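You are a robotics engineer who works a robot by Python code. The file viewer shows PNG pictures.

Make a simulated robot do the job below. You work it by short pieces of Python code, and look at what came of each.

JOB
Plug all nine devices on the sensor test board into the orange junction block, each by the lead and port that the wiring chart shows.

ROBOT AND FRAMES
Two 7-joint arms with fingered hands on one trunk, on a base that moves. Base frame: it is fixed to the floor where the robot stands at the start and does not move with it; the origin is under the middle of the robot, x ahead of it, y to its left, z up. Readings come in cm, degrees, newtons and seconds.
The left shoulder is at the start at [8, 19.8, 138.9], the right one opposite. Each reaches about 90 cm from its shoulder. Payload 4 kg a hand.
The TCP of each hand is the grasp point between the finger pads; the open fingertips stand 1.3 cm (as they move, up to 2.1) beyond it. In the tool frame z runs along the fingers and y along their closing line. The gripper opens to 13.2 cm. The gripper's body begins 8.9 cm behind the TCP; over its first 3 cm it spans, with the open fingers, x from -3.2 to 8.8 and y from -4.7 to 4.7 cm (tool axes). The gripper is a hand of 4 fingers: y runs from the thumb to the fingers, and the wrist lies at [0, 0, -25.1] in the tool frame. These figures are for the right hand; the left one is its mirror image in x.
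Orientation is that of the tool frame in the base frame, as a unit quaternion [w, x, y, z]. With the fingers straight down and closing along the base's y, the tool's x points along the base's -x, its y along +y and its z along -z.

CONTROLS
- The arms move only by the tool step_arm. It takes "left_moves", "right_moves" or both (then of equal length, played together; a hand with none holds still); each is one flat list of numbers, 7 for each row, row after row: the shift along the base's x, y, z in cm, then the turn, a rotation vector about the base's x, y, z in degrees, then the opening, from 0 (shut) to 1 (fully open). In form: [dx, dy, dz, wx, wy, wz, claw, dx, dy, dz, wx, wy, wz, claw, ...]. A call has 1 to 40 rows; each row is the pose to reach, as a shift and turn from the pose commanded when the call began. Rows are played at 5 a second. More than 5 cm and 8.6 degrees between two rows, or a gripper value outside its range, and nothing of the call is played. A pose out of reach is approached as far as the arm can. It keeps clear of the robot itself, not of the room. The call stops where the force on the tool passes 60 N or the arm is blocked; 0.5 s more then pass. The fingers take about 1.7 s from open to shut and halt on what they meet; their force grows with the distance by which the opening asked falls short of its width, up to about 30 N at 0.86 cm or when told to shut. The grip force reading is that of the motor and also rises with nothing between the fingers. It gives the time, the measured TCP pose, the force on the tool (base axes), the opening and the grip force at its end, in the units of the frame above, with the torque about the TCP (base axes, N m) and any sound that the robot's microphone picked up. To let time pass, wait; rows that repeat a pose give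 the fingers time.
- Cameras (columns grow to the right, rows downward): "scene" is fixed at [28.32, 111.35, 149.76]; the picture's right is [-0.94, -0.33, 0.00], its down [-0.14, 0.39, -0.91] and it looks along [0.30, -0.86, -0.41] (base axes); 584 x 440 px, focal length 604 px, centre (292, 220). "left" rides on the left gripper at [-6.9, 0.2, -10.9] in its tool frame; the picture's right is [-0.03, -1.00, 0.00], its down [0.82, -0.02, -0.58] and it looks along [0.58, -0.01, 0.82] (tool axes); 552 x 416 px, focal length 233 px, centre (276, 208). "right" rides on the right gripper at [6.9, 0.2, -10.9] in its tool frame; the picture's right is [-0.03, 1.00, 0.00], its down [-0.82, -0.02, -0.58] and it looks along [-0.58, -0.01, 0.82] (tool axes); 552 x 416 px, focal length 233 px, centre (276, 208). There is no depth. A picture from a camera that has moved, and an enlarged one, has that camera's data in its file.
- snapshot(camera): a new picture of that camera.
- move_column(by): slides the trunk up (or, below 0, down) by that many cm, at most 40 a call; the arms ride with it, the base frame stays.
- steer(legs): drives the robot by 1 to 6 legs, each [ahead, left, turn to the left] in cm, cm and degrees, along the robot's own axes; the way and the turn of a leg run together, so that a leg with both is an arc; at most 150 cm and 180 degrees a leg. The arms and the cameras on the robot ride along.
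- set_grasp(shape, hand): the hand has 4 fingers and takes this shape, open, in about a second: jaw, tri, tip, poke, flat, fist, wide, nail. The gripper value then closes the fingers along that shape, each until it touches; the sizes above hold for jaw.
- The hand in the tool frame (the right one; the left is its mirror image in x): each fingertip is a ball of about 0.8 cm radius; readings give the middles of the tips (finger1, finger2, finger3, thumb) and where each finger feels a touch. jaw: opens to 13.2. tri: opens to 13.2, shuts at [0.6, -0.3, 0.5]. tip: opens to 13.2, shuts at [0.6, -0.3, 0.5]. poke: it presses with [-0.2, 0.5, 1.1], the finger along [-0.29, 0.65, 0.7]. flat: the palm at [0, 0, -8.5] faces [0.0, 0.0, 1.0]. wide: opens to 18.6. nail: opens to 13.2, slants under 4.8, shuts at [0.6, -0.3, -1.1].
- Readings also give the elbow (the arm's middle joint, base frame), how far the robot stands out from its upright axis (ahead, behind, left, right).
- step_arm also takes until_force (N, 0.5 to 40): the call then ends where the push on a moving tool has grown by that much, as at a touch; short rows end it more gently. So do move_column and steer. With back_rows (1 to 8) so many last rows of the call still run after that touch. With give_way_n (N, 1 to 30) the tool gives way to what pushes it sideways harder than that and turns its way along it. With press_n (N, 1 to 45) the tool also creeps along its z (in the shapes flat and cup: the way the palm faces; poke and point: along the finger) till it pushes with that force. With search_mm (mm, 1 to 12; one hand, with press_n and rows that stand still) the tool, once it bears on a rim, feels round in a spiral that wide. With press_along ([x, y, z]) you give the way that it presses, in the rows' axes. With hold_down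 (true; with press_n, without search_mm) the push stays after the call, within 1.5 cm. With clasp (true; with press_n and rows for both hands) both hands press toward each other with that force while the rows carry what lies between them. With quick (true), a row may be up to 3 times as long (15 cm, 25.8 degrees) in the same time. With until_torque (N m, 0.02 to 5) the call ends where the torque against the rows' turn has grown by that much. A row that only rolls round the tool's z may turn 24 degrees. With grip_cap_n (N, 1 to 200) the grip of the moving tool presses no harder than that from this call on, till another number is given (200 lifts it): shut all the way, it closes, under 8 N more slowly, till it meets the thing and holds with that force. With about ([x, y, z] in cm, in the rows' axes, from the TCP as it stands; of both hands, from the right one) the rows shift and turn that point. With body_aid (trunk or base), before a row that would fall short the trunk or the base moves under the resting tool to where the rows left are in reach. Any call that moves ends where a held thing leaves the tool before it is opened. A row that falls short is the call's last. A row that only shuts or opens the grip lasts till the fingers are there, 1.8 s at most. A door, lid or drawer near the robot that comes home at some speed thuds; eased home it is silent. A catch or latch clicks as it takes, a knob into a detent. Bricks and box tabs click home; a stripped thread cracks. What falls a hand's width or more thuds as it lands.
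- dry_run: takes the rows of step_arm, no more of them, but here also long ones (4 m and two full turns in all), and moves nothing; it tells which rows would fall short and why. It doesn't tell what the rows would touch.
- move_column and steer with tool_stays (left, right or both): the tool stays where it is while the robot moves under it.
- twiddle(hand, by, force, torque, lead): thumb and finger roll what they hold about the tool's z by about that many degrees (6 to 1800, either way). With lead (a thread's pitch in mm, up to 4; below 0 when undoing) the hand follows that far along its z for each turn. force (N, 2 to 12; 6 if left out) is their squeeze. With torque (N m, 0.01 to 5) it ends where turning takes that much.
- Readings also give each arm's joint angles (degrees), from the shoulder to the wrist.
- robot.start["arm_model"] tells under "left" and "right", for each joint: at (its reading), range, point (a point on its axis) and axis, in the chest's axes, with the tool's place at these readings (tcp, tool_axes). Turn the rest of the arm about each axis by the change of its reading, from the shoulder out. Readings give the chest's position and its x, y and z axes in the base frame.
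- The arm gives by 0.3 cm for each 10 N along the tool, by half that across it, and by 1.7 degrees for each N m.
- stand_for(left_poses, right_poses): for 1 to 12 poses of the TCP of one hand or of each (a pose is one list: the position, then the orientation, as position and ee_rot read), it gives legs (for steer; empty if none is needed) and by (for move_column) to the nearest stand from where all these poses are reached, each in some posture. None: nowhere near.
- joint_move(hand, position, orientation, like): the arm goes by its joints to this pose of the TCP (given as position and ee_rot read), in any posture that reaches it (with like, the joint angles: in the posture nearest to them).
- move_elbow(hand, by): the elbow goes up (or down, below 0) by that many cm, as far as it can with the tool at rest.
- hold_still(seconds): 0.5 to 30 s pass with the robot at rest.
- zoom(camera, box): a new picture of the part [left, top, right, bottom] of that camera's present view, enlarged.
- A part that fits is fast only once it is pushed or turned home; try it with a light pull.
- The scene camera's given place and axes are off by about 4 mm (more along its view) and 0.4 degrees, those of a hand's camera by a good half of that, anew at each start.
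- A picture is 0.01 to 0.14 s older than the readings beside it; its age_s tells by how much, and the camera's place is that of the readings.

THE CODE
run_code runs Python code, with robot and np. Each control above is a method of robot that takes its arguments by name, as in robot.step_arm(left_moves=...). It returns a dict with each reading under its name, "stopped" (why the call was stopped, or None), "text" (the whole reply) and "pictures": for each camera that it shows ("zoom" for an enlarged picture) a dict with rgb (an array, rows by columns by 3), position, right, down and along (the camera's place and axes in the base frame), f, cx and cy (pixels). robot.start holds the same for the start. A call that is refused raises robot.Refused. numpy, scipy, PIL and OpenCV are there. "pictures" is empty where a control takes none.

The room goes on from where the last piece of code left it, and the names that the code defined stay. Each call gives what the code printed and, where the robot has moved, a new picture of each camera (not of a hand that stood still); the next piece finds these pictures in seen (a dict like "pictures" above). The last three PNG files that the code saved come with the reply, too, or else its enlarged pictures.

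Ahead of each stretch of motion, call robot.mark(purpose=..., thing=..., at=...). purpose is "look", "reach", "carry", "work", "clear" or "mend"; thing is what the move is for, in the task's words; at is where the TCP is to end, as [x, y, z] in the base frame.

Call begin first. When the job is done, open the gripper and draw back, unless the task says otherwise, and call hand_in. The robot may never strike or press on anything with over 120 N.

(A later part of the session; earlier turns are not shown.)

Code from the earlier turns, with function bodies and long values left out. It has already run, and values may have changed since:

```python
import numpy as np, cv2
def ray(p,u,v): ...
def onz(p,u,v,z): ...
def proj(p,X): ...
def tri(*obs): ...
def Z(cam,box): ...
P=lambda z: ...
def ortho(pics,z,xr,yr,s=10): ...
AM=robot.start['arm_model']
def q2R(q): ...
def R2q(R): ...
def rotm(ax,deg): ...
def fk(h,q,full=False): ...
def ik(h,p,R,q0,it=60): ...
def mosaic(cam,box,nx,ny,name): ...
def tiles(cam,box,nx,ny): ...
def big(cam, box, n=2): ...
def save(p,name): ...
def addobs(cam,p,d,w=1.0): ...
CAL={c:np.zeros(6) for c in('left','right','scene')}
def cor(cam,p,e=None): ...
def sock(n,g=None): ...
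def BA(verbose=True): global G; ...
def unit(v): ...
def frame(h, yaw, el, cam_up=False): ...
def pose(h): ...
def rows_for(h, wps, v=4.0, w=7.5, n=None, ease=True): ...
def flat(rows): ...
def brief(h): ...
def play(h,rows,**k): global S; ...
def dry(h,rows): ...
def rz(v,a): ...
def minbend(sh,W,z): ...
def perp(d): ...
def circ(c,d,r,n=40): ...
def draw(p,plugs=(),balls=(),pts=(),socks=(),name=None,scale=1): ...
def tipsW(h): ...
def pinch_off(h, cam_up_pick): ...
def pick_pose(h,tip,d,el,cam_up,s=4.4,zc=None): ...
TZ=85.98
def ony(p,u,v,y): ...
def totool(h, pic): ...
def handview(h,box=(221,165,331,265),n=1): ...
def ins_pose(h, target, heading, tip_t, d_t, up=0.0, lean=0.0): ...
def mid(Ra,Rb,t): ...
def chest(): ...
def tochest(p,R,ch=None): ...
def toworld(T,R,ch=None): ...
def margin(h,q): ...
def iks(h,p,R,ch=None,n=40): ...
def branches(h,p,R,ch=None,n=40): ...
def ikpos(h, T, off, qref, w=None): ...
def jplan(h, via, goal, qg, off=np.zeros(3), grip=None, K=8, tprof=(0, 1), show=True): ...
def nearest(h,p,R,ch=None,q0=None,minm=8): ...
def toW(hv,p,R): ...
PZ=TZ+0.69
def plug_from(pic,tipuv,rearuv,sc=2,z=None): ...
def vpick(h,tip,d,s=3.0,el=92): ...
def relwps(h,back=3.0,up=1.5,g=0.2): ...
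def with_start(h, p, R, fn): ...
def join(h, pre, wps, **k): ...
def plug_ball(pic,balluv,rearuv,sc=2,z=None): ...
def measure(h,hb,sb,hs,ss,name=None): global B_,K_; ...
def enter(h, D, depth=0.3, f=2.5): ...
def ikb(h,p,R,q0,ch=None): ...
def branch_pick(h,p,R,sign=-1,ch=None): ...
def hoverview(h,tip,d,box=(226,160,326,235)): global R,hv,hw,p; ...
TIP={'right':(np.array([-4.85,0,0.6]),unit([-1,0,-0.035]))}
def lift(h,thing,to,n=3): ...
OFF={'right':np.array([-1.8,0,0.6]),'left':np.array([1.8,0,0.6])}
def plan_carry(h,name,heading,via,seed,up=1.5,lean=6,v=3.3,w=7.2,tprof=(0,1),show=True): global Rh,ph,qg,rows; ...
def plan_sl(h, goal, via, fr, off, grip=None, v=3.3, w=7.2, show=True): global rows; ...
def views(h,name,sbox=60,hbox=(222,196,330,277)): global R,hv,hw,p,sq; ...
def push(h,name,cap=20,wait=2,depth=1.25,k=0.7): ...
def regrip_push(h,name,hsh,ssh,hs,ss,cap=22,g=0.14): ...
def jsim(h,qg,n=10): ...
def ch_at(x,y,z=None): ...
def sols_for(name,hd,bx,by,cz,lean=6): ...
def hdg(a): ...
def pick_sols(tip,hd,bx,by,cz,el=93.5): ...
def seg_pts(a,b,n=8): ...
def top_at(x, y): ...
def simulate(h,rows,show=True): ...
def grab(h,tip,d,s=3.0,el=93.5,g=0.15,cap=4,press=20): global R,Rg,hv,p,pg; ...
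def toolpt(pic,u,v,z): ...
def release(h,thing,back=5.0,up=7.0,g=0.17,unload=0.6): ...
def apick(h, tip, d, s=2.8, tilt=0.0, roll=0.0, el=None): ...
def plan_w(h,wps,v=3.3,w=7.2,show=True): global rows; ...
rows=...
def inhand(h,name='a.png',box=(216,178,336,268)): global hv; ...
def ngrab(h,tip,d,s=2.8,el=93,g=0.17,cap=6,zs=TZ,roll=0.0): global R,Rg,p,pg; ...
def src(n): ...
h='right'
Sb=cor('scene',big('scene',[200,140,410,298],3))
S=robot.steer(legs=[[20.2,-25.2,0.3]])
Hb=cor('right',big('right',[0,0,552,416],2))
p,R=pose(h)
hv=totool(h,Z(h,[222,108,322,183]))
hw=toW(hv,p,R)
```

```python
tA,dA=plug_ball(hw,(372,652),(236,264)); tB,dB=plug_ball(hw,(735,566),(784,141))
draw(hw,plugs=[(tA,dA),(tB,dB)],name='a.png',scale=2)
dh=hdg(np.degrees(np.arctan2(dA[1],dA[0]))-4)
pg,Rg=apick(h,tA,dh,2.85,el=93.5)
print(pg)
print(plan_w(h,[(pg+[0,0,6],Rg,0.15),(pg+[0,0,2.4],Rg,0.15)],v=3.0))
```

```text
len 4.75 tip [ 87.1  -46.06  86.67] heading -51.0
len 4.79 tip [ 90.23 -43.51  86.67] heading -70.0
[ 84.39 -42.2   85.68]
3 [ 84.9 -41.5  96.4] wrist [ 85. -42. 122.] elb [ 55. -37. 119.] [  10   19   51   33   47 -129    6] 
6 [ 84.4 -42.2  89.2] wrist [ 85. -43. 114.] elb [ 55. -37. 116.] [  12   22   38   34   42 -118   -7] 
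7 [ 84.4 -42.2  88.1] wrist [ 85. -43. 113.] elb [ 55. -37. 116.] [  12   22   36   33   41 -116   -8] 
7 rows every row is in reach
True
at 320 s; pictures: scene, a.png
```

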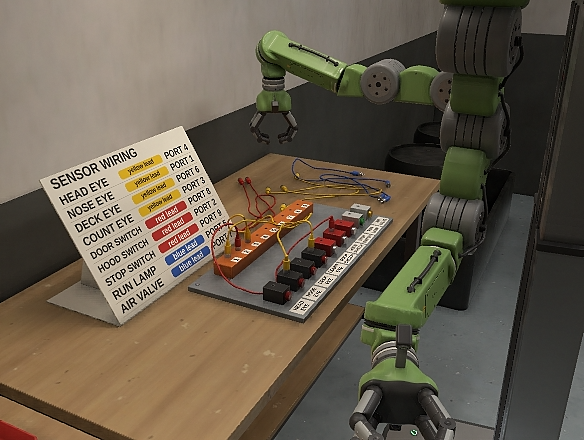

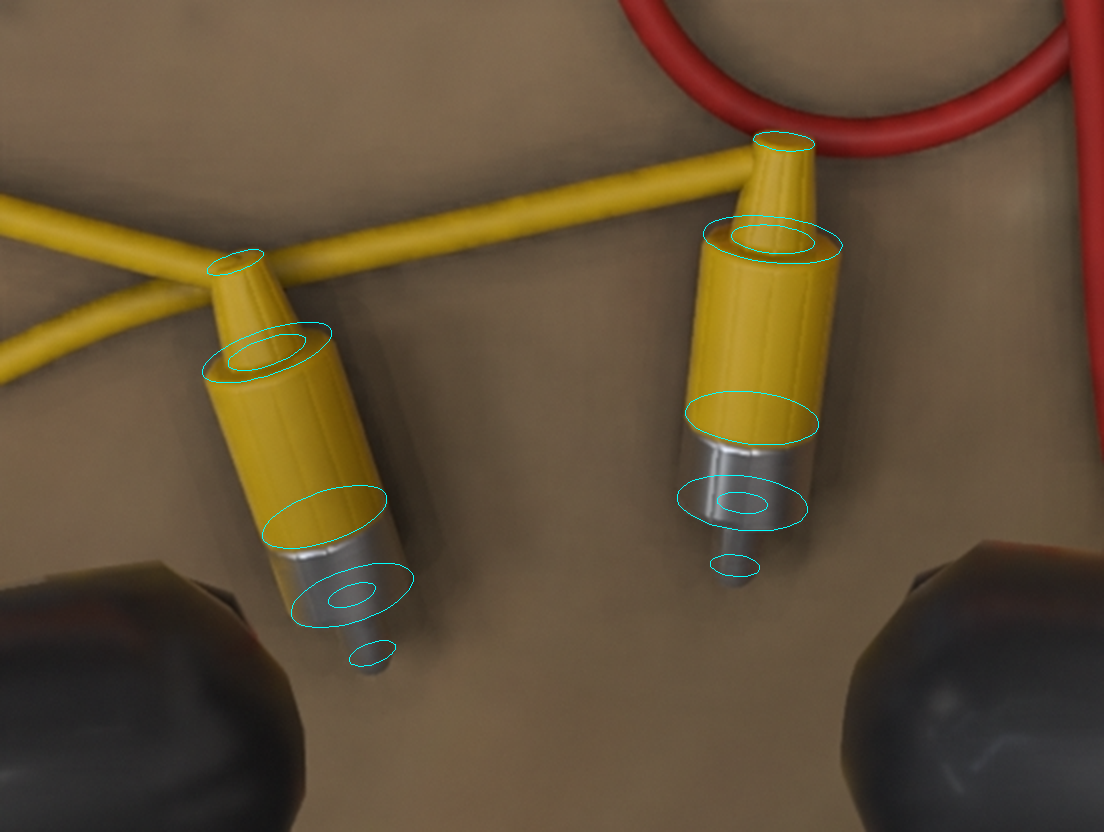

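```python
robot.mark(purpose='reach',thing='yellow lead plug (for port 4)',at=list(map(float,pg)))
play(h,rows); hoverview(h,tA,dA)
save(big('scene',[255,160,325,212],1),'b.png')
```

```text
right t 321.4 stopped None p [ 84.07 -42.17  88.24] z [-0.03  0.05 -1.  ] F [0.0, -1.3, -0.1] gap 1.98 grip 0.1 q [11.5, 20.3, 39.0, 32.7, 41.1, -116.0, -7.4] chest [25.25, -13.02, 137.17]
    right joints allow a turn about the tool's z of: [180.0, -170.0]
    stops so far: 3
at 321 s; pictures: scene, right, a.png, b.png
```

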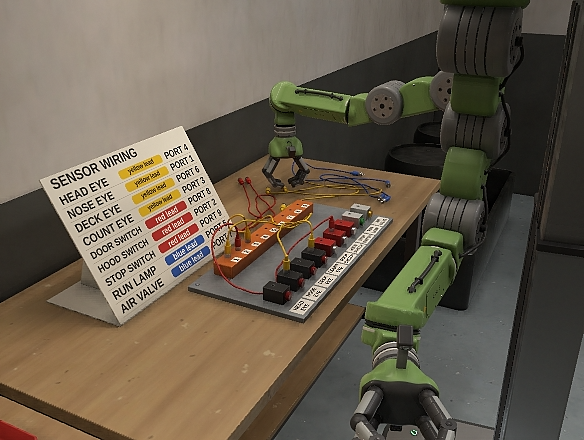

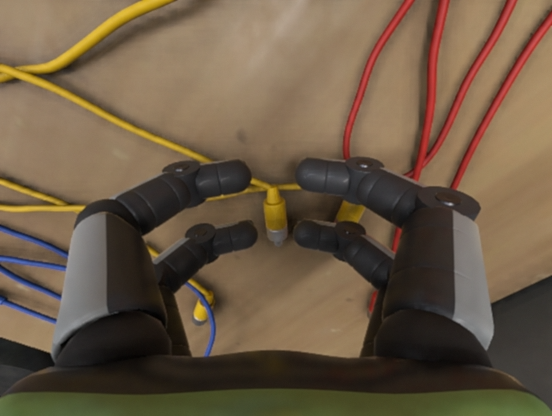

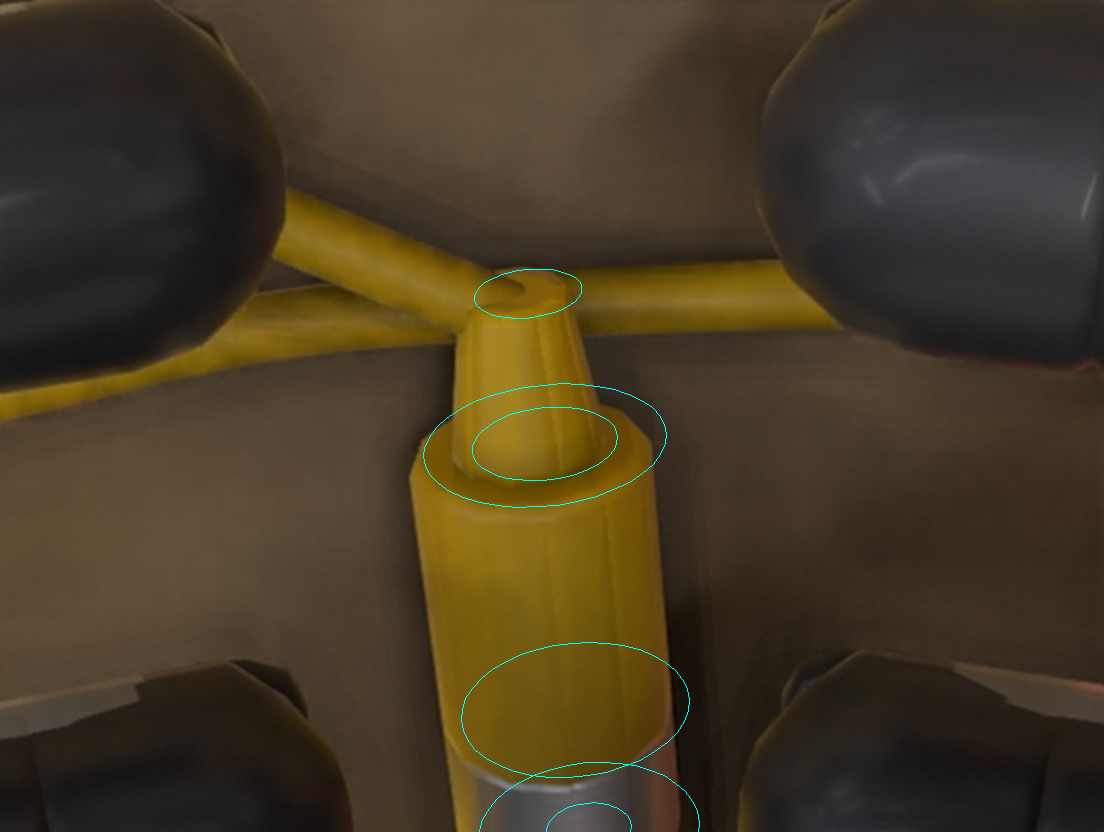

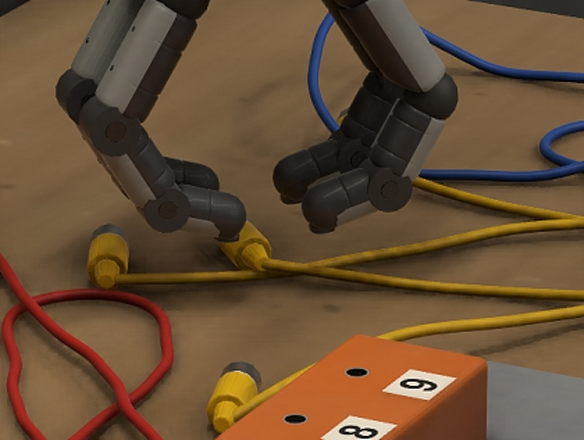

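```python
tA2=tA-0.09*R[:,1]; tA2[2]=PZ
pin=tA2-dA*2.9; dh=hdg(-53.5)
ok=ngrab(h,pin+dh*2.9,dh,s=2.9,el=93,g=0.15); print(ok)
if ok:
    robot.mark(purpose='carry',thing='yellow lead, lifted free of the other leads, to port 4',at=list(map(float,sock(4)+[0,0,5])))
    play(h,[[0,0,0.9*i,0,0,0,0.0] for i in range(1,4)]); inhand(h)
```

```text
right t 322.2 stopped None p [ 84.14 -42.32  85.89] z [-0.03  0.04 -1.  ] F [0.0, -1.2, 0.5] gap 1.98 grip 0.1 q [11.6, 22.0, 34.5, 32.5, 38.2, -111.0, -12.3] chest [25.28, -13.03, 137.17]
    right joints allow a turn about the tool's z of: [190.0, -160.0]
    stops so far: 3
right t 325.2 stopped None p [ 84.15 -42.35  85.76] z [-0.03  0.04 -1.  ] F [0.8, 0.1, 0.6] gap 0.09 grip 5.6 q [11.6, 22.2, 33.9, 32.4, 37.9, -110.4, -12.6] chest [25.24, -13.0, 137.16]
    right_touch: [-, [-1.99, 0.68, -1.08], [-1.77, -0.83, -1.11], -]
    right joints allow a turn about the tool's z of: [190.0, -160.0]
    stops so far: 3
at [0.05 0.02 0.06] [[1.85, 0.44, -1.05], [-1.72, 1.22, -1.18], [-1.79, -1.34, -1.14], [1.89, -0.58, -0.97]]
True
right t 326.3 stopped None p [ 84.12 -42.39  88.35] z [-0.03  0.04 -1.  ] F [0.0, 0.4, -1.0] gap 0.04 grip 5.9 q [11.6, 19.8, 39.4, 33.2, 40.7, -115.8, -9.6] chest [25.25, -13.01, 137.17]
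    right_touch: [-, [-1.83, 0.61, -1.11], [-1.77, -0.74, -1.28], -]
    right joints allow a turn about the tool's z of: [190.0, -170.0]
    stops so far: 3
at 326 s; pictures: scene, right, a.png
```

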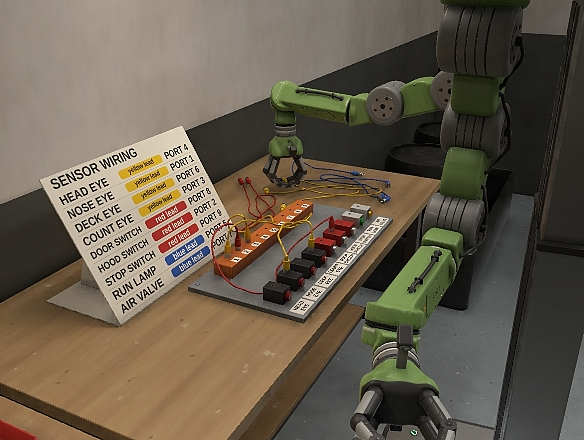

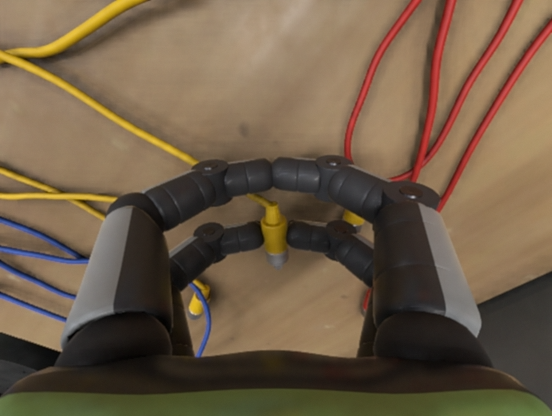

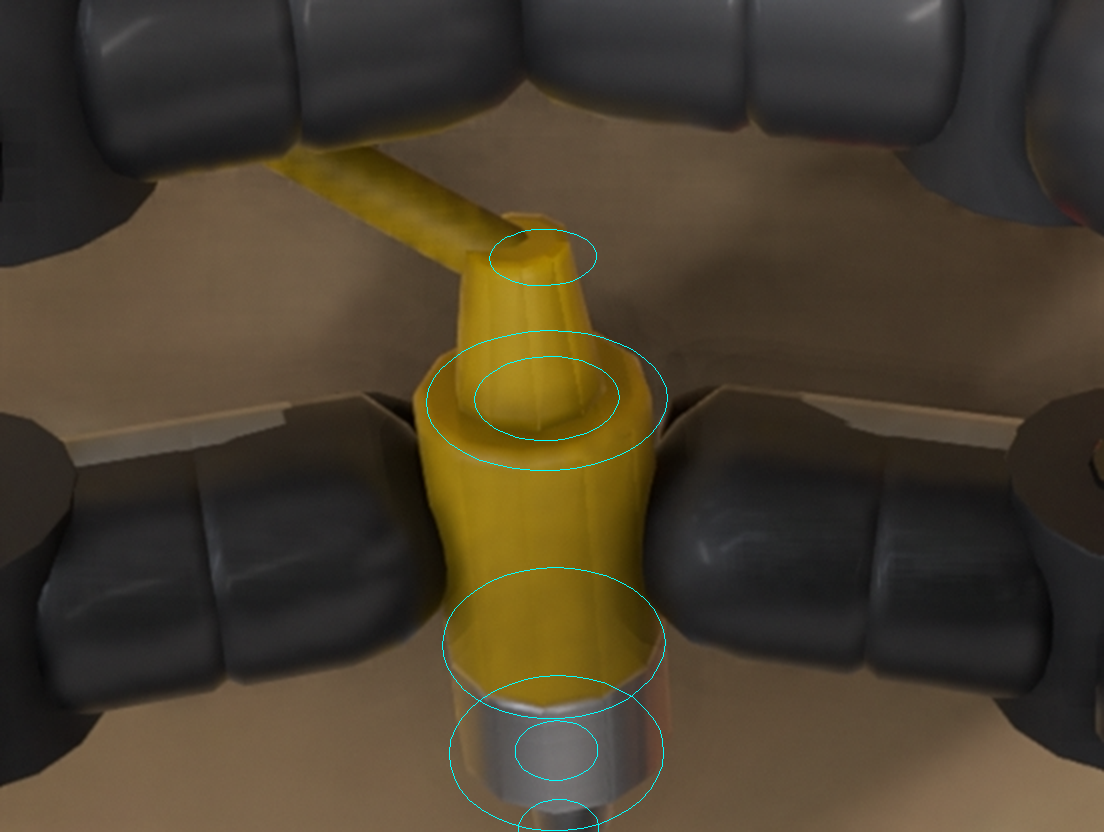

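```python
TIP[h]=(np.array([-4.62,0.03,-1.3]),unit([-0.997,0.03,-0.06]))
def WP(pin,hd,el,g=0.0):
    R_=frame(h,hd,el,True); return (np.array(pin,float)-R_@OFF[h],R_,g)
wps=[WP([81,-44.5,101],118,84),WP([72,-47,116],98,66),WP([66,-50,129],78,48),WP([69,-52,141],64,34),WP([77,-53,151],55,24)]
print(plan_w(h,wps,v=3.0,w=6))
```

```text
3 [ 82.2 -42.5  94.6] wrist [ 83. -44. 120.] elb [ 53. -37. 118.] [  13   14   54   33   50 -130    2] 
6 [ 78.9 -43.  102.6] wrist [ 80. -47. 127.] elb [ 51. -38. 122.] [  16    7   76   24   67 -147   21] 
9 [ 74.6 -44.  110.3] wrist [ 76. -51. 134.] elb [ 50. -40. 128.] [  24   10   93    4   89 -162   40]  SHORT LIM
10 [ 73.1 -44.4 112.8] wrist [ 75. -53. 136.] elb [ 50. -41. 128.] [  26   11   93    4   93 -162   43]  SHORT LIM
11 [ 71.9 -44.9 115.4] wrist [ 73. -55. 138.] elb [ 49. -42. 129.] [  29   12   93    4   98 -162   46]  SHORT LIM
12 [ 70.6 -45.4 118. ] wrist [ 71. -57. 140.] elb [ 49. -43. 129.] [  33   13   93    4  104 -162   50]  SHORT LIM
13 [ 69.2 -46.  120.7] wrist [ 69. -59. 142.] elb [ 48. -44. 129.] [  36   14   93    4  111 -162   54]  SHORT LIM
14 [ 67.9 -46.6 123.4] wrist [ 67. -61. 144.] elb [ 48. -45. 130.] [  40   15   93    4  118 -162   59]  SHORT LIM
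15 [ 66.9 -47.2 126.1] wrist [ 65. -62. 146.] elb [ 47. -46. 130.] [  44   17   93    4  125 -162   65]  SHORT LIM
16 [ 66.4 -47.9 128.8] wrist [ 63. -64. 148.] elb [ 47. -47. 131.] [  46   19   93    4  133 -162   72]  SHORT LIM
17 [ 66.6 -48.4 131.6] wrist [ 62. -65. 149.] elb [ 46. -48. 132.] [  49   21   93    4  139 -162   79]  SHORT LIM
18 [ 67.2 -49.  134.4] wrist [ 61. -67. 151.] elb [ 46. -48. 133.] [  50   24   93    4  144 -162   85]  SHORT LIM
19 [ 68.  -49.5 137.3] wrist [ 61. -68. 153.] elb [ 46. -49. 134.] [  52   27   93    4  149 -162   92]  SHORT LIM
20 [ 69.1 -50.  140.1] wrist [ 61. -69. 155.] elb [ 46. -49. 135.] [  53   30   93    4  152 -162   98]  SHORT LIM
21 [ 70.2 -50.4 142.6] wrist [ 61. -69. 156.] elb [ 45. -49. 136.] [  53   33   93    4  154 -162  103]  SHORT LIM
22 [ 71.6 -50.7 145.1] wrist [ 61. -70. 158.] elb [ 45. -49. 137.] [  54   36   93    4  155 -162  106]  SHORT LIM
23 [ 73.3 -51.1 147.4] wrist [ 62. -70. 160.] elb [ 46. -50. 138.] [  53   41   90    4  155 -162  109]  SHORT LIM
24 [ 75.3 -51.3 149.7] wrist [ 63. -70. 161.] elb [ 47. -51. 141.] [  52   51   80    4  155 -162  111]  SHORT LIM
25 [ 77.1 -51.5 151.4] wrist [ 64. -70. 162.] elb [ 49. -52. 143.] [  51   60   72    4  155 -162  112]  SHORT LIM
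26 [ 78.  -51.6 152.2] wrist [ 65. -70. 162.] elb [ 49. -52. 143.] [  50   63   68    5  153 -160  111]  LIM
26 rows right hand would fall short: row 9, 10, 11, 12, 13, 14, 15, 16, 17, 18, 19, 20, 21, 22, 23, 24, 25, 26 (row 9: joint 3, 6 at its end (1 is at the shoulder); short by 1.2 cm and 1.0 degrees; another posture of the arm reaches the last pose; with body_aid the robot looks for a place from which the rows are in reach)
False
at 326 s; pictures: scene
```

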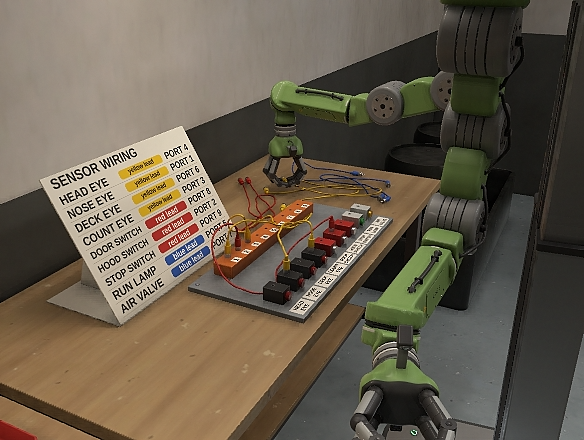

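```python
print([np.round(r_) for r_ in np.array(AM['right']['range'])] if 'range' in AM['right'] else AM['right'].keys())
def feas(pin,R_,ch=None,seeds=None):
    P_=np.array(pin,float)-R_@OFF[h]; T,Rc=tochest(P_,R_,ch); sh=np.array(AM['right']['point'][1]); W=T-25.1*Rc[:,2]-sh
    best=None
    for sd in seeds or ((0,60,40,80,-100,40),(-20,60,60,100,-60,10),(20,40,30,40,-110,0),(10,70,30,130,-110,70)):
        q,e=ik('right',T,Rc,[-np.degrees(np.arctan2(W[1],W[0])),*sd])
        if e<0.1 and q[5]<-15 and not(q[1]<-36 and q[0]>-14):
            m=margin('right',q).min()
            if best is None or m>best[0]: best=(m,q)
    return best
for pin in ([80,-45,105],[74,-48,120],[70,-51,133],[74,-52,143],[80,-53,151]):
    print(pin)
    for el_ in (70,50,30,10,-10):
        s_=''
        for hd_ in (-30,0,20,40,60,80,100):
            b=feas(pin,frame(h,hd_,el_,True)); s_+=' %4s'%('-' if b is None else int(b[0]))
        print('  el',el_,s_)
```

```text
[array([-107.,  107.]), array([-66., 124.]), array([-26.,  95.]), array([  2., 147.]), array([-164.,  164.]), array([-164.,  164.]), array([-172.,  172.])]
[80, -45, 105]
  el 70     7    9   14   21   17   19   10
  el 50     8    7   11   19   27   17    3
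  el 30     -    -    -   21   32   12    -
  el 10     -    -    -   31   28    5    -
  el -10     -   30   36   31   17    -    -
[74, -48, 120]
  el 70     -    -    -    -    -    -    -
  el 50     2    2    2    2    -    -    -
  el 30     -    -    -    4    5    -    -
  el 10     -    -    -   10   16    -    -
  el -10     -    -    -   24    6    -    -
[70, -51, 133]
  el 70     -    -    -    -    -    -    -
  el 50     -    -    -    -    -    -    -
  el 30     2    2    5    4    -    -    -
  el 10     -    -    2    3    -    -    -
  el -10     -    -    -   10    2    -    -
[74, -52, 143]
  el 70     -    -    -    -    -    -    -
  el 50     -    -    -    -    -    -    -
  el 30     3    2    5    6    -    -    -
  el 10     3    2    2    4    3    -    -
  el -10     -    -    2    8    4    -    -
[80, -53, 151]
  el 70     -    -    -    -    -    -    -
  el 50     5    6    2    -    -    -    -
  el 30     7    6   10    8    -    -    -
  el 10     3    3    6   16    8    -    -
  el -10     2    2    3   14   10    -    -
at 326 s; pictures: none, as the robot has not moved
```

```python
for bx,by in ((8,-13),(8,-5)):
  ch=ch_at(bx,by)
  for pin in ([64,-48,120],[65,-51,133],[70,-52,143],[76,-53,151]):
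    print((bx,by),pin)
    for el_ in (50,30,10):
        s_=''
        for hd_ in (-30,0,20,40,60,80):
            b=feas(pin,frame(h,hd_,el_,True),ch); s_+=' %4s'%('-' if b is None else int(b[0]))
        print('  el',el_,s_)
  for hd_ in (48,54): print('port4',hd_,[np.round(q).astype(int).tolist() for q in sols_for(4,hd_,bx,by,137,lean=9)[:3]])
```

```text
(8, -13) [64, -48, 120]
  el 50     4    3    3    9   10    -
  el 30     -    -    3   11   19    -
  el 10     -    -   11   17   26    -
(8, -13) [65, -51, 133]
  el 50     6    3    4   11    -    -
  el 30     3    2    3   11    9    -
  el 10     2    2    3   13   18    -
(8, -13) [70, -52, 143]
  el 50    17   10    8    5    2    -
  el 30     8    5   11   13    7    -
  el 10     4    3    8   22   11    -
(8, -13) [76, -53, 151]
  el 50     3    3    5    -    -    -
  el 30    17   13    9    5    -    -
  el 10    11   11   21    9    -    -
port4 48 [[-13, 27, 1, 49, 109, -41, -4], [-13, 20, 19, 34, 114, -42, -9], [-13, 18, 28, 23, 118, -43, -14]]
port4 54 [[-10, 32, -1, 43, 112, -51, -4], [-10, 26, 15, 28, 115, -52, -8], [-10, 25, 23, 18, 119, -53, -13]]
(8, -5) [64, -48, 120]
  el 50     4    3   10   21    4    -
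  el 30     2    4   10   22   13    -
  el 10     -   13   16   26   14    -
(8, -5) [65, -51, 133]
  el 50     8    5   15   11    -    2
  el 30     3    3   10   19    3    -
  el 10     2    3   11   24    6    -
(8, -5) [70, -52, 143]
  el 50    10    8    7    6    -    -
  el 30     8   11   16    8    -    -
  el 10     3    7   19   13    -    -
(8, -5) [76, -53, 151]
  el 50     2    6    -    -    -    -
  el 30    11   10    6    -    -    -
  el 10    12   21   14    6    -    -
port4 48 [[-3, 22, 4, 51, 107, -52, 3], [-3, 16, 23, 35, 111, -53, -3], [-3, 14, 34, 22, 115, -54, -8]]
port4 54 [[-1, 28, 2, 45, 110, -62, 3], [-1, 23, 19, 29, 113, -62, -2], [-1, 22, 28, 17, 117, -63, -7]]
at 326 s; pictures: none, as the robot has not moved
```

```python
wps=[WP([84.5,-45.5,97],112,82),WP([82,-50,108],75,58)]
if plan_w(h,wps,v=3.0,w=6.5):
    play(h,rows,grip_cap_n=9)
    if not S['stopped']:
        S=robot.steer(legs=[[-16.5,4,0]]); brief(h)
    inhand(h,'a.png'); save(big('scene',[230,90,420,233],2),'b.png')
```

```text
3 [ 83.8 -43.5  95.1] wrist [ 85. -46. 120.] elb [ 55. -39. 119.] [  15   21   50   27   51 -128    7] 
6 [ 83.4 -45.2 101.7] wrist [ 84. -53. 126.] elb [ 55. -41. 124.] [  22   23   61   16   67 -136   25] 
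9 [ 82.8 -47.1 106.7] wrist [ 81. -59. 129.] elb [ 54. -44. 127.] [  29   25   69    6   80 -137   38] 
11 [ 82.5 -48.  108. ] wrist [ 79. -61. 129.] elb [ 53. -45. 127.] [  32   25   71    4   84 -137   43] 
11 rows every row is in reach
right t 329.6 stopped None p [ 82.42 -47.8  107.94] z [ 0.13  0.51 -0.85] F [-0.1, 0.7, 0.1] gap 0.05 grip 9.1 q [31.4, 22.8, 69.9, 11.2, 89.4, -143.1, 50.3] chest [25.37, -13.28, 136.51]
    right_touch: [-, [-1.9, 0.66, -1.17], [-1.77, -0.67, -1.16], -]
    right joints allow a turn about the tool's z of: [130.0, -240.0]
    stops so far: 3
right t 333.4 stopped None p [ 65.66 -43.91 108.15] z [ 0.14  0.51 -0.85] F [-0.4, -1.0, -0.2] gap 0.05 grip 8.6 q [31.3, 23.1, 69.5, 11.2, 89.3, -143.0, 50.2] chest [8.28, -9.09, 136.62]
    right_touch: [-, [-1.92, 0.71, -1.19], [-1.77, -0.68, -1.19], -]
    stops so far: 3
at 334 s; pictures: scene, right, left, a.png, b.png
```

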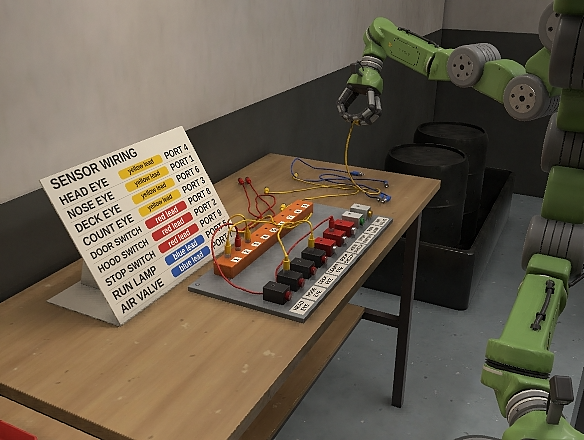

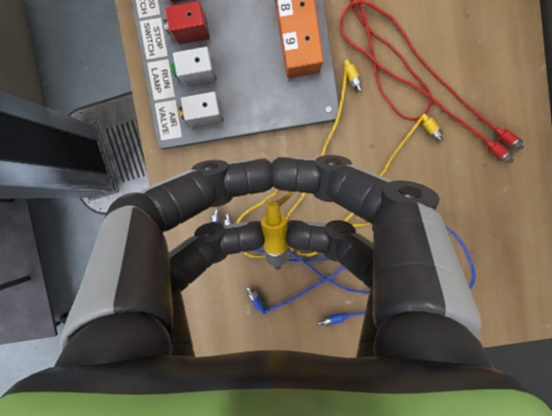

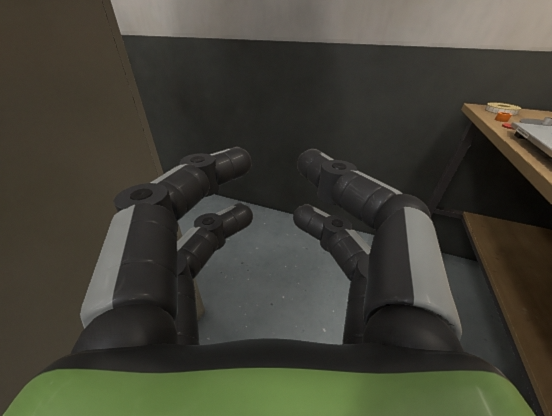

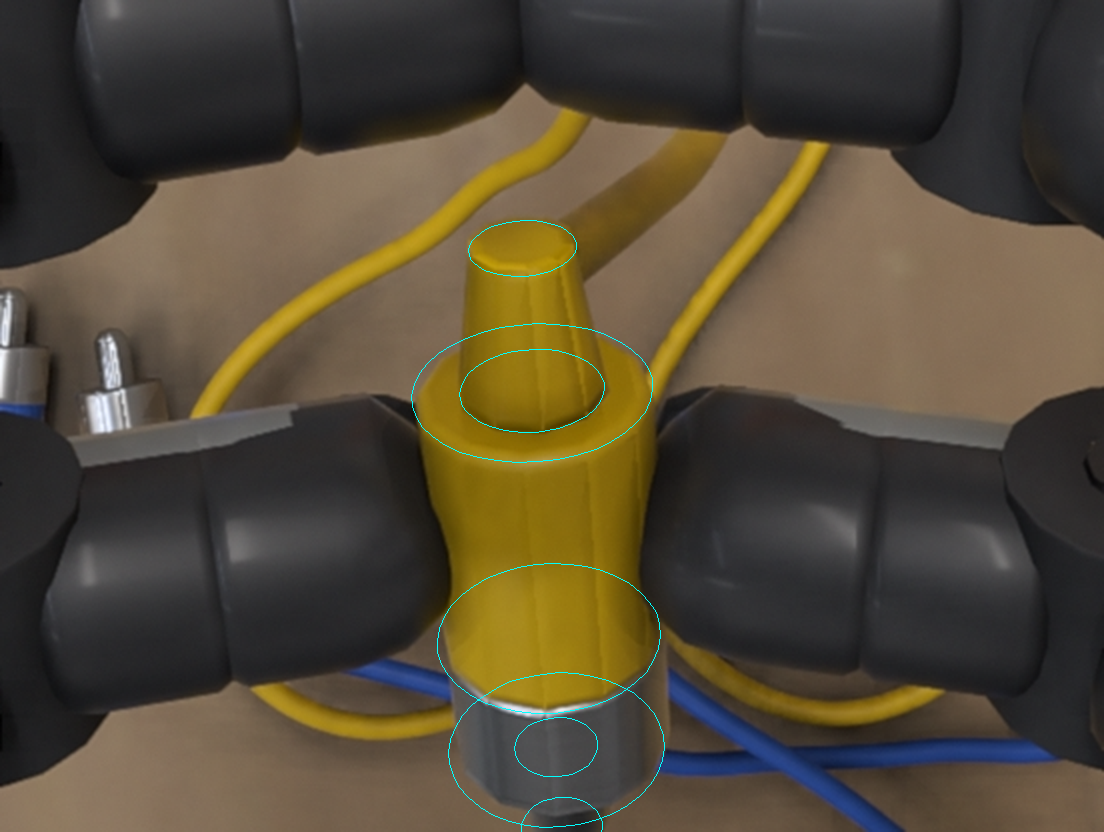

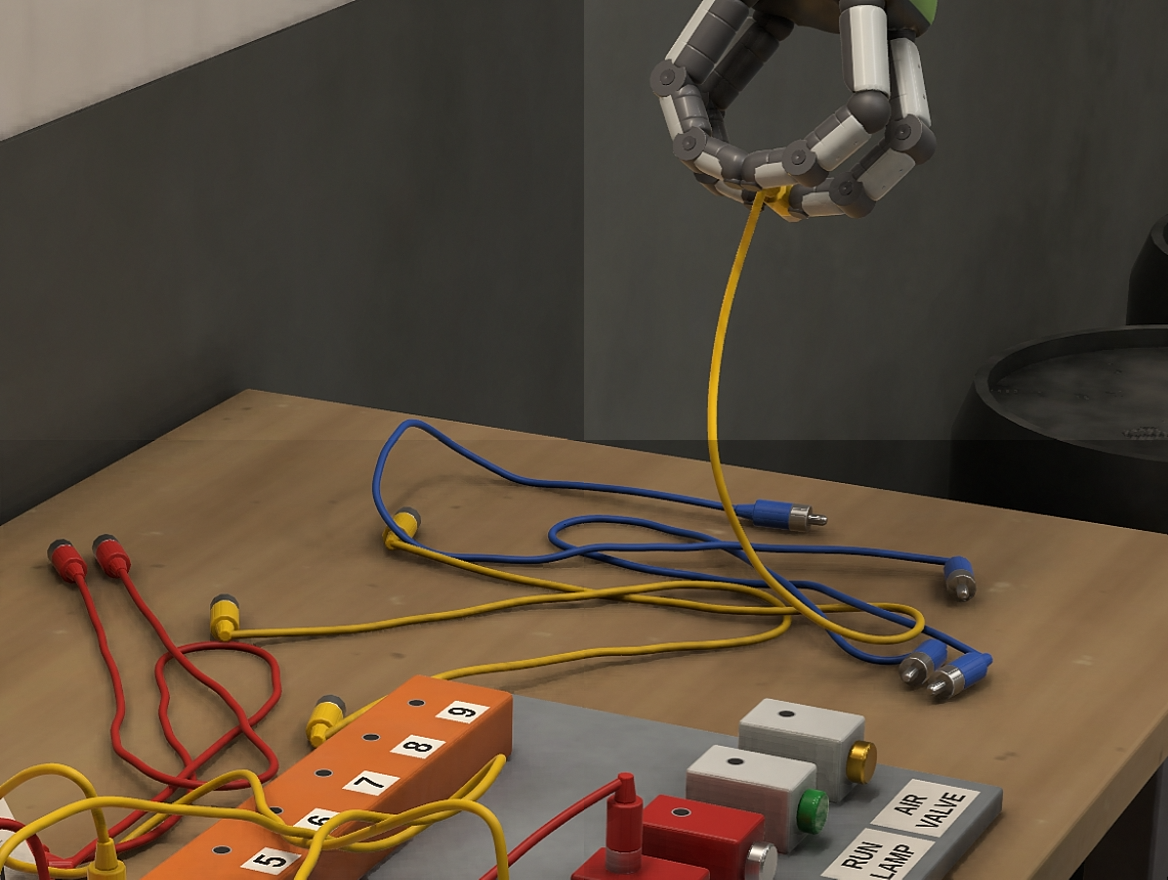

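```python
wps=[WP([62,-48,121],56,34),WP([64,-50,134],44,18),WP([70,-52,144],34,12),WP([76,-53,152],26,12)]
ok=plan_w(h,wps,v=2.4,w=6.5); print(ok)
```

```text
3 [ 64.1 -44.8 113.1] wrist [ 58. -60. 132.] elb [ 33. -42. 127.] [  37   20   80    6  100 -144   56] 
6 [ 63.1 -46.1 120. ] wrist [ 53. -63. 135.] elb [ 31. -43. 129.] [  43   17   88    4  112 -143   65] 
9 [ 63.4 -47.3 126.9] wrist [ 50. -65. 139.] elb [ 30. -43. 130.] [  47   18   92    4  119 -138   70] 
12 [ 64.7 -48.6 133.7] wrist [ 48. -65. 142.] elb [ 29. -44. 131.] [  49   22   91    5  120 -129   72] 
15 [ 67.3 -49.9 140. ] wrist [ 49. -65. 147.] elb [ 30. -45. 133.] [  48   29   88    6  116 -119   73] 
18 [ 71.4 -51.2 145.8] wrist [ 51. -65. 151.] elb [ 32. -46. 136.] [  46   41   80    6  109 -108   72] 
21 [ 75.5 -52.1 151.4] wrist [ 54. -64. 157.] elb [ 35. -46. 140.] [  43   56   68    4  100 -100   74] 
23 [ 77.3 -52.4 153.5] wrist [ 55. -63. 159.] elb [ 36. -46. 142.] [ 41  63  63   4  96 -97  74] 
23 rows every row is in reach
True
at 334 s; pictures: scene
```

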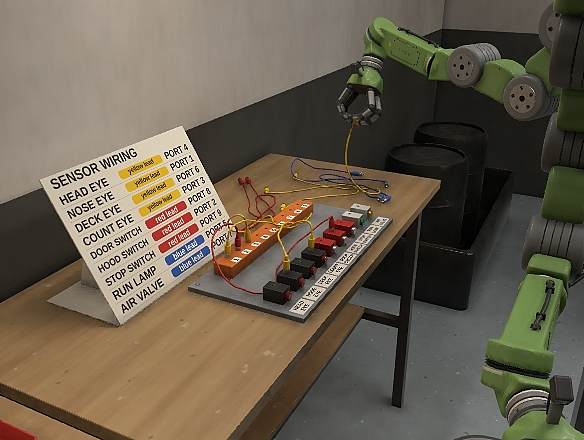

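```python
play(h,rows_for(h,wps[:2],v=2.4,w=6.5))
save(big('scene',[230,60,440,218],2),'b.png')
```

```text
right t 337.2 stopped None p [ 65.15 -48.98 135.2 ] z [ 0.69  0.66 -0.31] F [0.4, 0.3, -0.6] gap 0.05 grip 9.0 q [49.2, 21.0, 84.2, 19.7, 123.4, -128.9, 79.4] chest [8.55, -9.18, 136.19]
    right_touch: [-, [-1.93, 0.71, -1.19], [-1.8, -0.69, -1.19], -]
    right joints allow a turn about the tool's z of: [100.0, -270.0]
    stops so far: 3
at 337 s; pictures: scene, right, b.png
```

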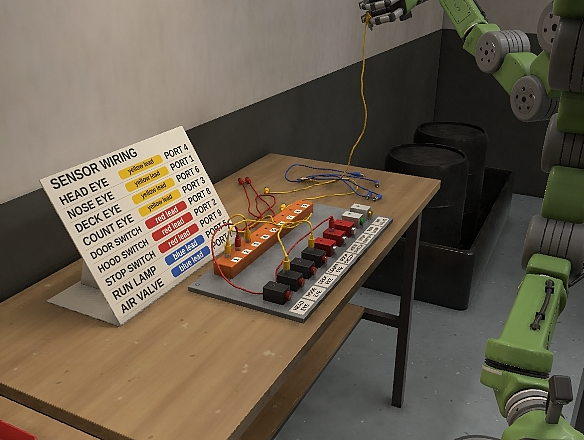

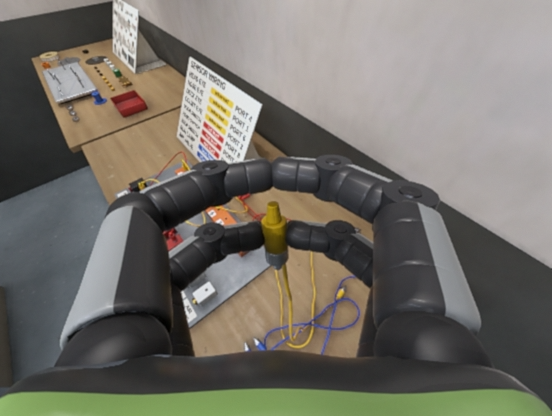

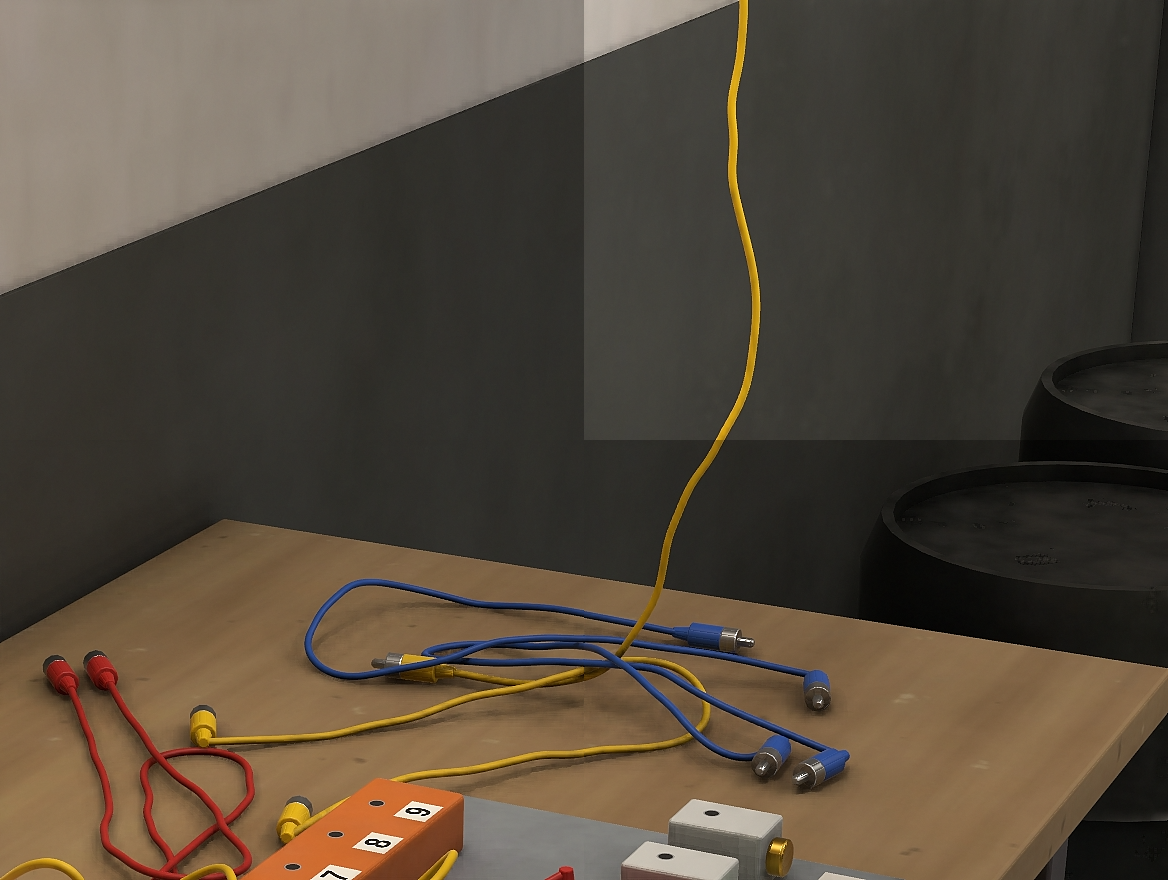

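```python
wps=[WP([70,-52,144],34,12),WP([76,-53,153],26,12)]
if plan_w(h,wps,v=2.2,w=6.5,show=False):
    play(h,rows)
save(big('scene',[230,60,440,218],2),'b.png')
```

```text
13 rows every row is in reach
right t 342.3 stopped None p [ 77.47 -52.31 154.58] z [ 0.88  0.43 -0.21] F [0.5, -0.9, -0.4] gap 0.05 grip 9.5 q [41.3, 64.1, 56.1, 15.5, 96.6, -100.6, 80.4] chest [8.6, -9.19, 136.2]
    right_touch: [-, [-1.91, 0.65, -1.23], [-1.78, -0.66, -1.2], -]
    right joints allow a turn about the tool's z of: [90.0, -270.0]
    stops so far: 3
at 343 s; pictures: scene, right, b.png
```

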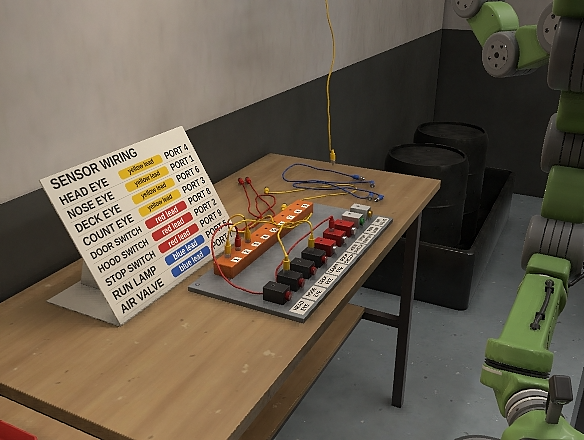

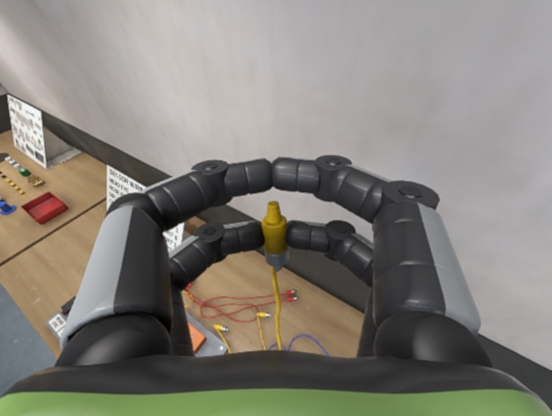

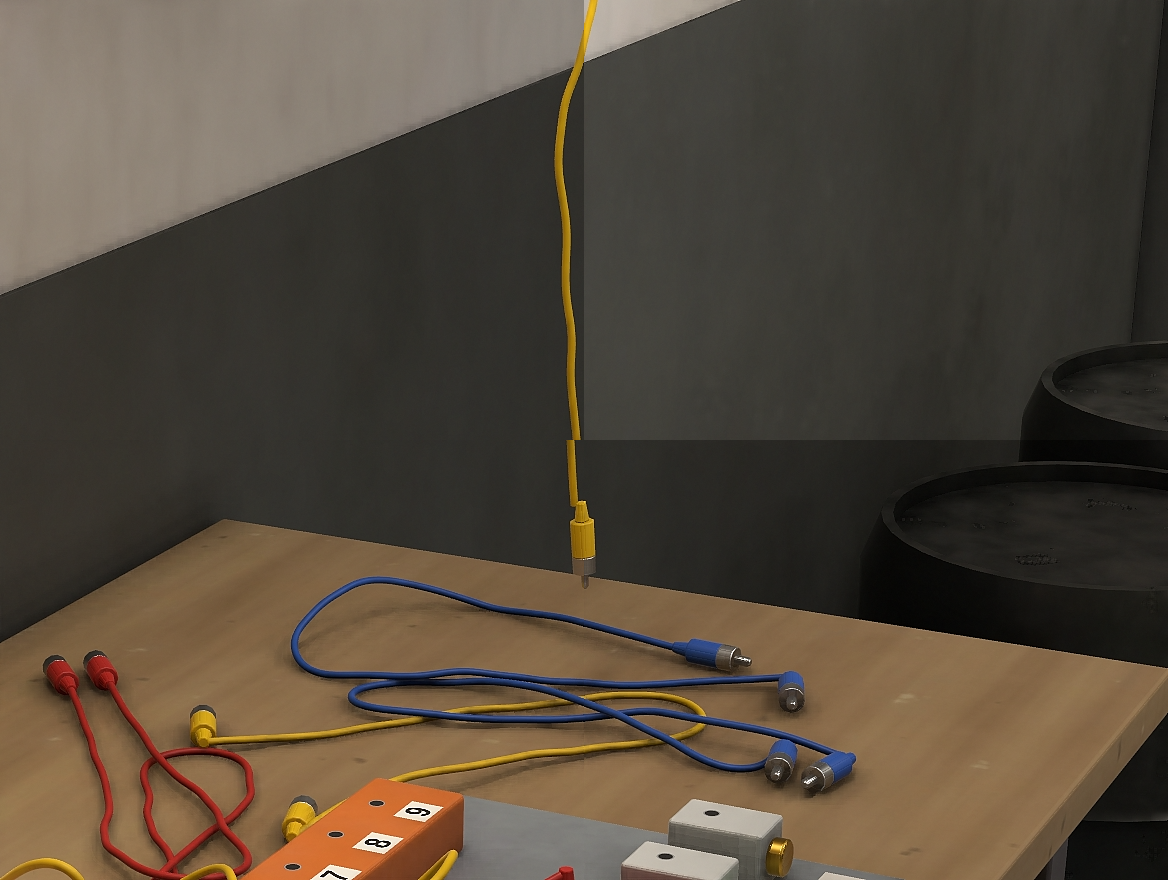

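```python
for pin in ([70,-25,158],[66,0,158],[68,20,156],[69,30,152],[70,29,143],[73,18,125],[76,2,108]):
    print(pin)
    for el_ in (20,8,-5):
        s_=''
        for hd_ in (20,30,40,50,60,70,80):
            b=feas(pin,frame(h,hd_,el_,True)); s_+=' %4s'%('-' if b is None else int(b[0]))
        print('  el',el_,s_)
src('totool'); print(CAL)
```

```text
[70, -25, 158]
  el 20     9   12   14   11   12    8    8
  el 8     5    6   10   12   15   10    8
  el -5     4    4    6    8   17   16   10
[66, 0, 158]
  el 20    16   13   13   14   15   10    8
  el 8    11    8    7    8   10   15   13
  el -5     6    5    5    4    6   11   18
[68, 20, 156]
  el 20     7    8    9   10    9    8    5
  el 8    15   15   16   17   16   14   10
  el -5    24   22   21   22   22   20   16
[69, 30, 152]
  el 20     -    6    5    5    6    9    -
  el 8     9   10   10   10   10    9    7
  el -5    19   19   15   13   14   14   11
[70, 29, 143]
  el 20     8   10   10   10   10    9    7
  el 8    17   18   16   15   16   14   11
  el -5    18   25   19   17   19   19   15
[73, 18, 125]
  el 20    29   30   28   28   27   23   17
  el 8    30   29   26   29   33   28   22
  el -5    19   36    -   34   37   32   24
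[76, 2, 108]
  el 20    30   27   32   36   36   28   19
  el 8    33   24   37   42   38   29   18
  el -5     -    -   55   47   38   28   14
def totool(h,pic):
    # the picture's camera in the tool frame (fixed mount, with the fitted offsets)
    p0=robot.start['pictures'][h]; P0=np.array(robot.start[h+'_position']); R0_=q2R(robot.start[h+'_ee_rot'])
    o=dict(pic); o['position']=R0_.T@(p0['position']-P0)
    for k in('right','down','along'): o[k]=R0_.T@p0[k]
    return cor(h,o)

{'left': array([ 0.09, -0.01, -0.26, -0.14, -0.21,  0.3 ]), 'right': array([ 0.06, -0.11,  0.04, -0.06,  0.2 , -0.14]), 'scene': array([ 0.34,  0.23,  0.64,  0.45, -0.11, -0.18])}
at 343 s; pictures: none, as the robot has not moved
```

```python
Sq=cor('scene',Z('scene',[303,135,363,180])); draw(Sq,name='a.png')
for z_ in (92,94,96): print(z_,onz(cor('scene',robot.start['pictures']['scene']),333.5,166.5,z_))
wps=[WP([72,-35,158],40,16),WP([66,-5,160],50,16),WP([67,19,157],52,8),WP([69.5,30,150],52,2),WP([70,31,142],52,2)]
ok=plan_w(h,wps,v=3.3,w=6.5); print(ok)
```

```text
92 [ 73.05 -53.15  92.  ]
94 [ 71.48 -47.43  94.  ]
96 [ 69.91 -41.7   96.  ]
3 [ 75.9 -45.6 156.8] wrist [ 55. -58. 163.] elb [ 37. -45. 141.] [  37   63   63   15   98 -106   87] 
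6 [ 73.7 -36.4 159.1] wrist [ 55. -51. 166.] elb [ 38. -41. 142.] [  30   62   71   15  100 -112   96] 
9 [ 71.4 -27.  160.2] wrist [ 54. -43. 167.] elb [ 38. -37. 142.] [  21   56   80   17   97 -114  103] 
12 [ 68.9 -17.5 160.9] wrist [ 52. -35. 168.] elb [ 38. -32. 141.] [   9   52   87   19   89 -114  110] 
15 [ 67.2  -7.9 161.4] wrist [ 51. -26. 168.] elb [ 38. -27. 141.] [  -5   51   88   21   78 -112  113] 
18 [ 67.    1.8 161.2] wrist [ 52. -17. 167.] elb [ 38. -22. 140.] [ -19   52   82   24   64 -104  111] 
21 [ 67.4  11.7 160.2] wrist [ 52.  -8. 165.] elb [ 38. -16. 139.] [-31  53  73  27  48 -91 108] 
24 [ 67.9  21.  158.4] wrist [ 53.   1. 162.] elb [ 37. -11. 138.] [-40  57  61  27  35 -76 104] 
27 [ 69.9  30.  153.4] wrist [ 54.  10. 155.] elb [ 37.  -7. 137.] [-46  62  45  26  23 -54  98] 
30 [ 70.7  31.9 145.3] wrist [ 55.  12. 146.] elb [ 37.  -7. 131.] [-47  52  43  31  21 -45  94] 
31 [ 70.7  31.9 143.8] wrist [ 55.  12. 145.] elb [ 37.  -7. 130.] [-47  50  43  32  20 -43  94] 
31 rows every row is in reach
True
at 346 s; pictures: scene, a.png
```

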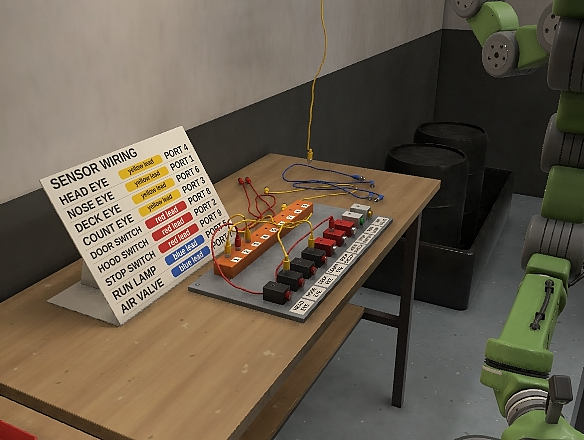

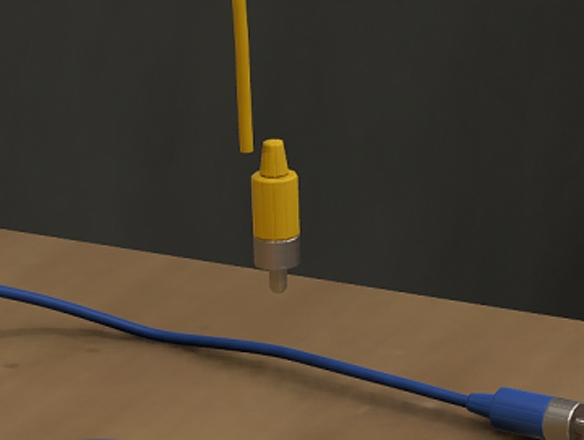

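```python
play(h,rows)
save(big('scene',[130,180,370,360],2),'b.png')
```

```text
right t 356.0 stopped None p [ 70.89  31.9  143.82] z [ 0.62  0.79 -0.04] F [-0.2, 0.0, -1.0] gap 0.04 grip 9.4 q [-46.5, 50.5, 41.2, 35.5, 20.8, -45.8, 94.8] chest [8.51, -8.86, 135.7]
    right_touch: [-, [-1.9, 0.72, -1.24], [-1.85, -0.65, -1.23], -]
    right joints allow a turn about the tool's z of: [80.0, -270.0]
    stops so far: 3
at 356 s; pictures: scene, right, b.png
```

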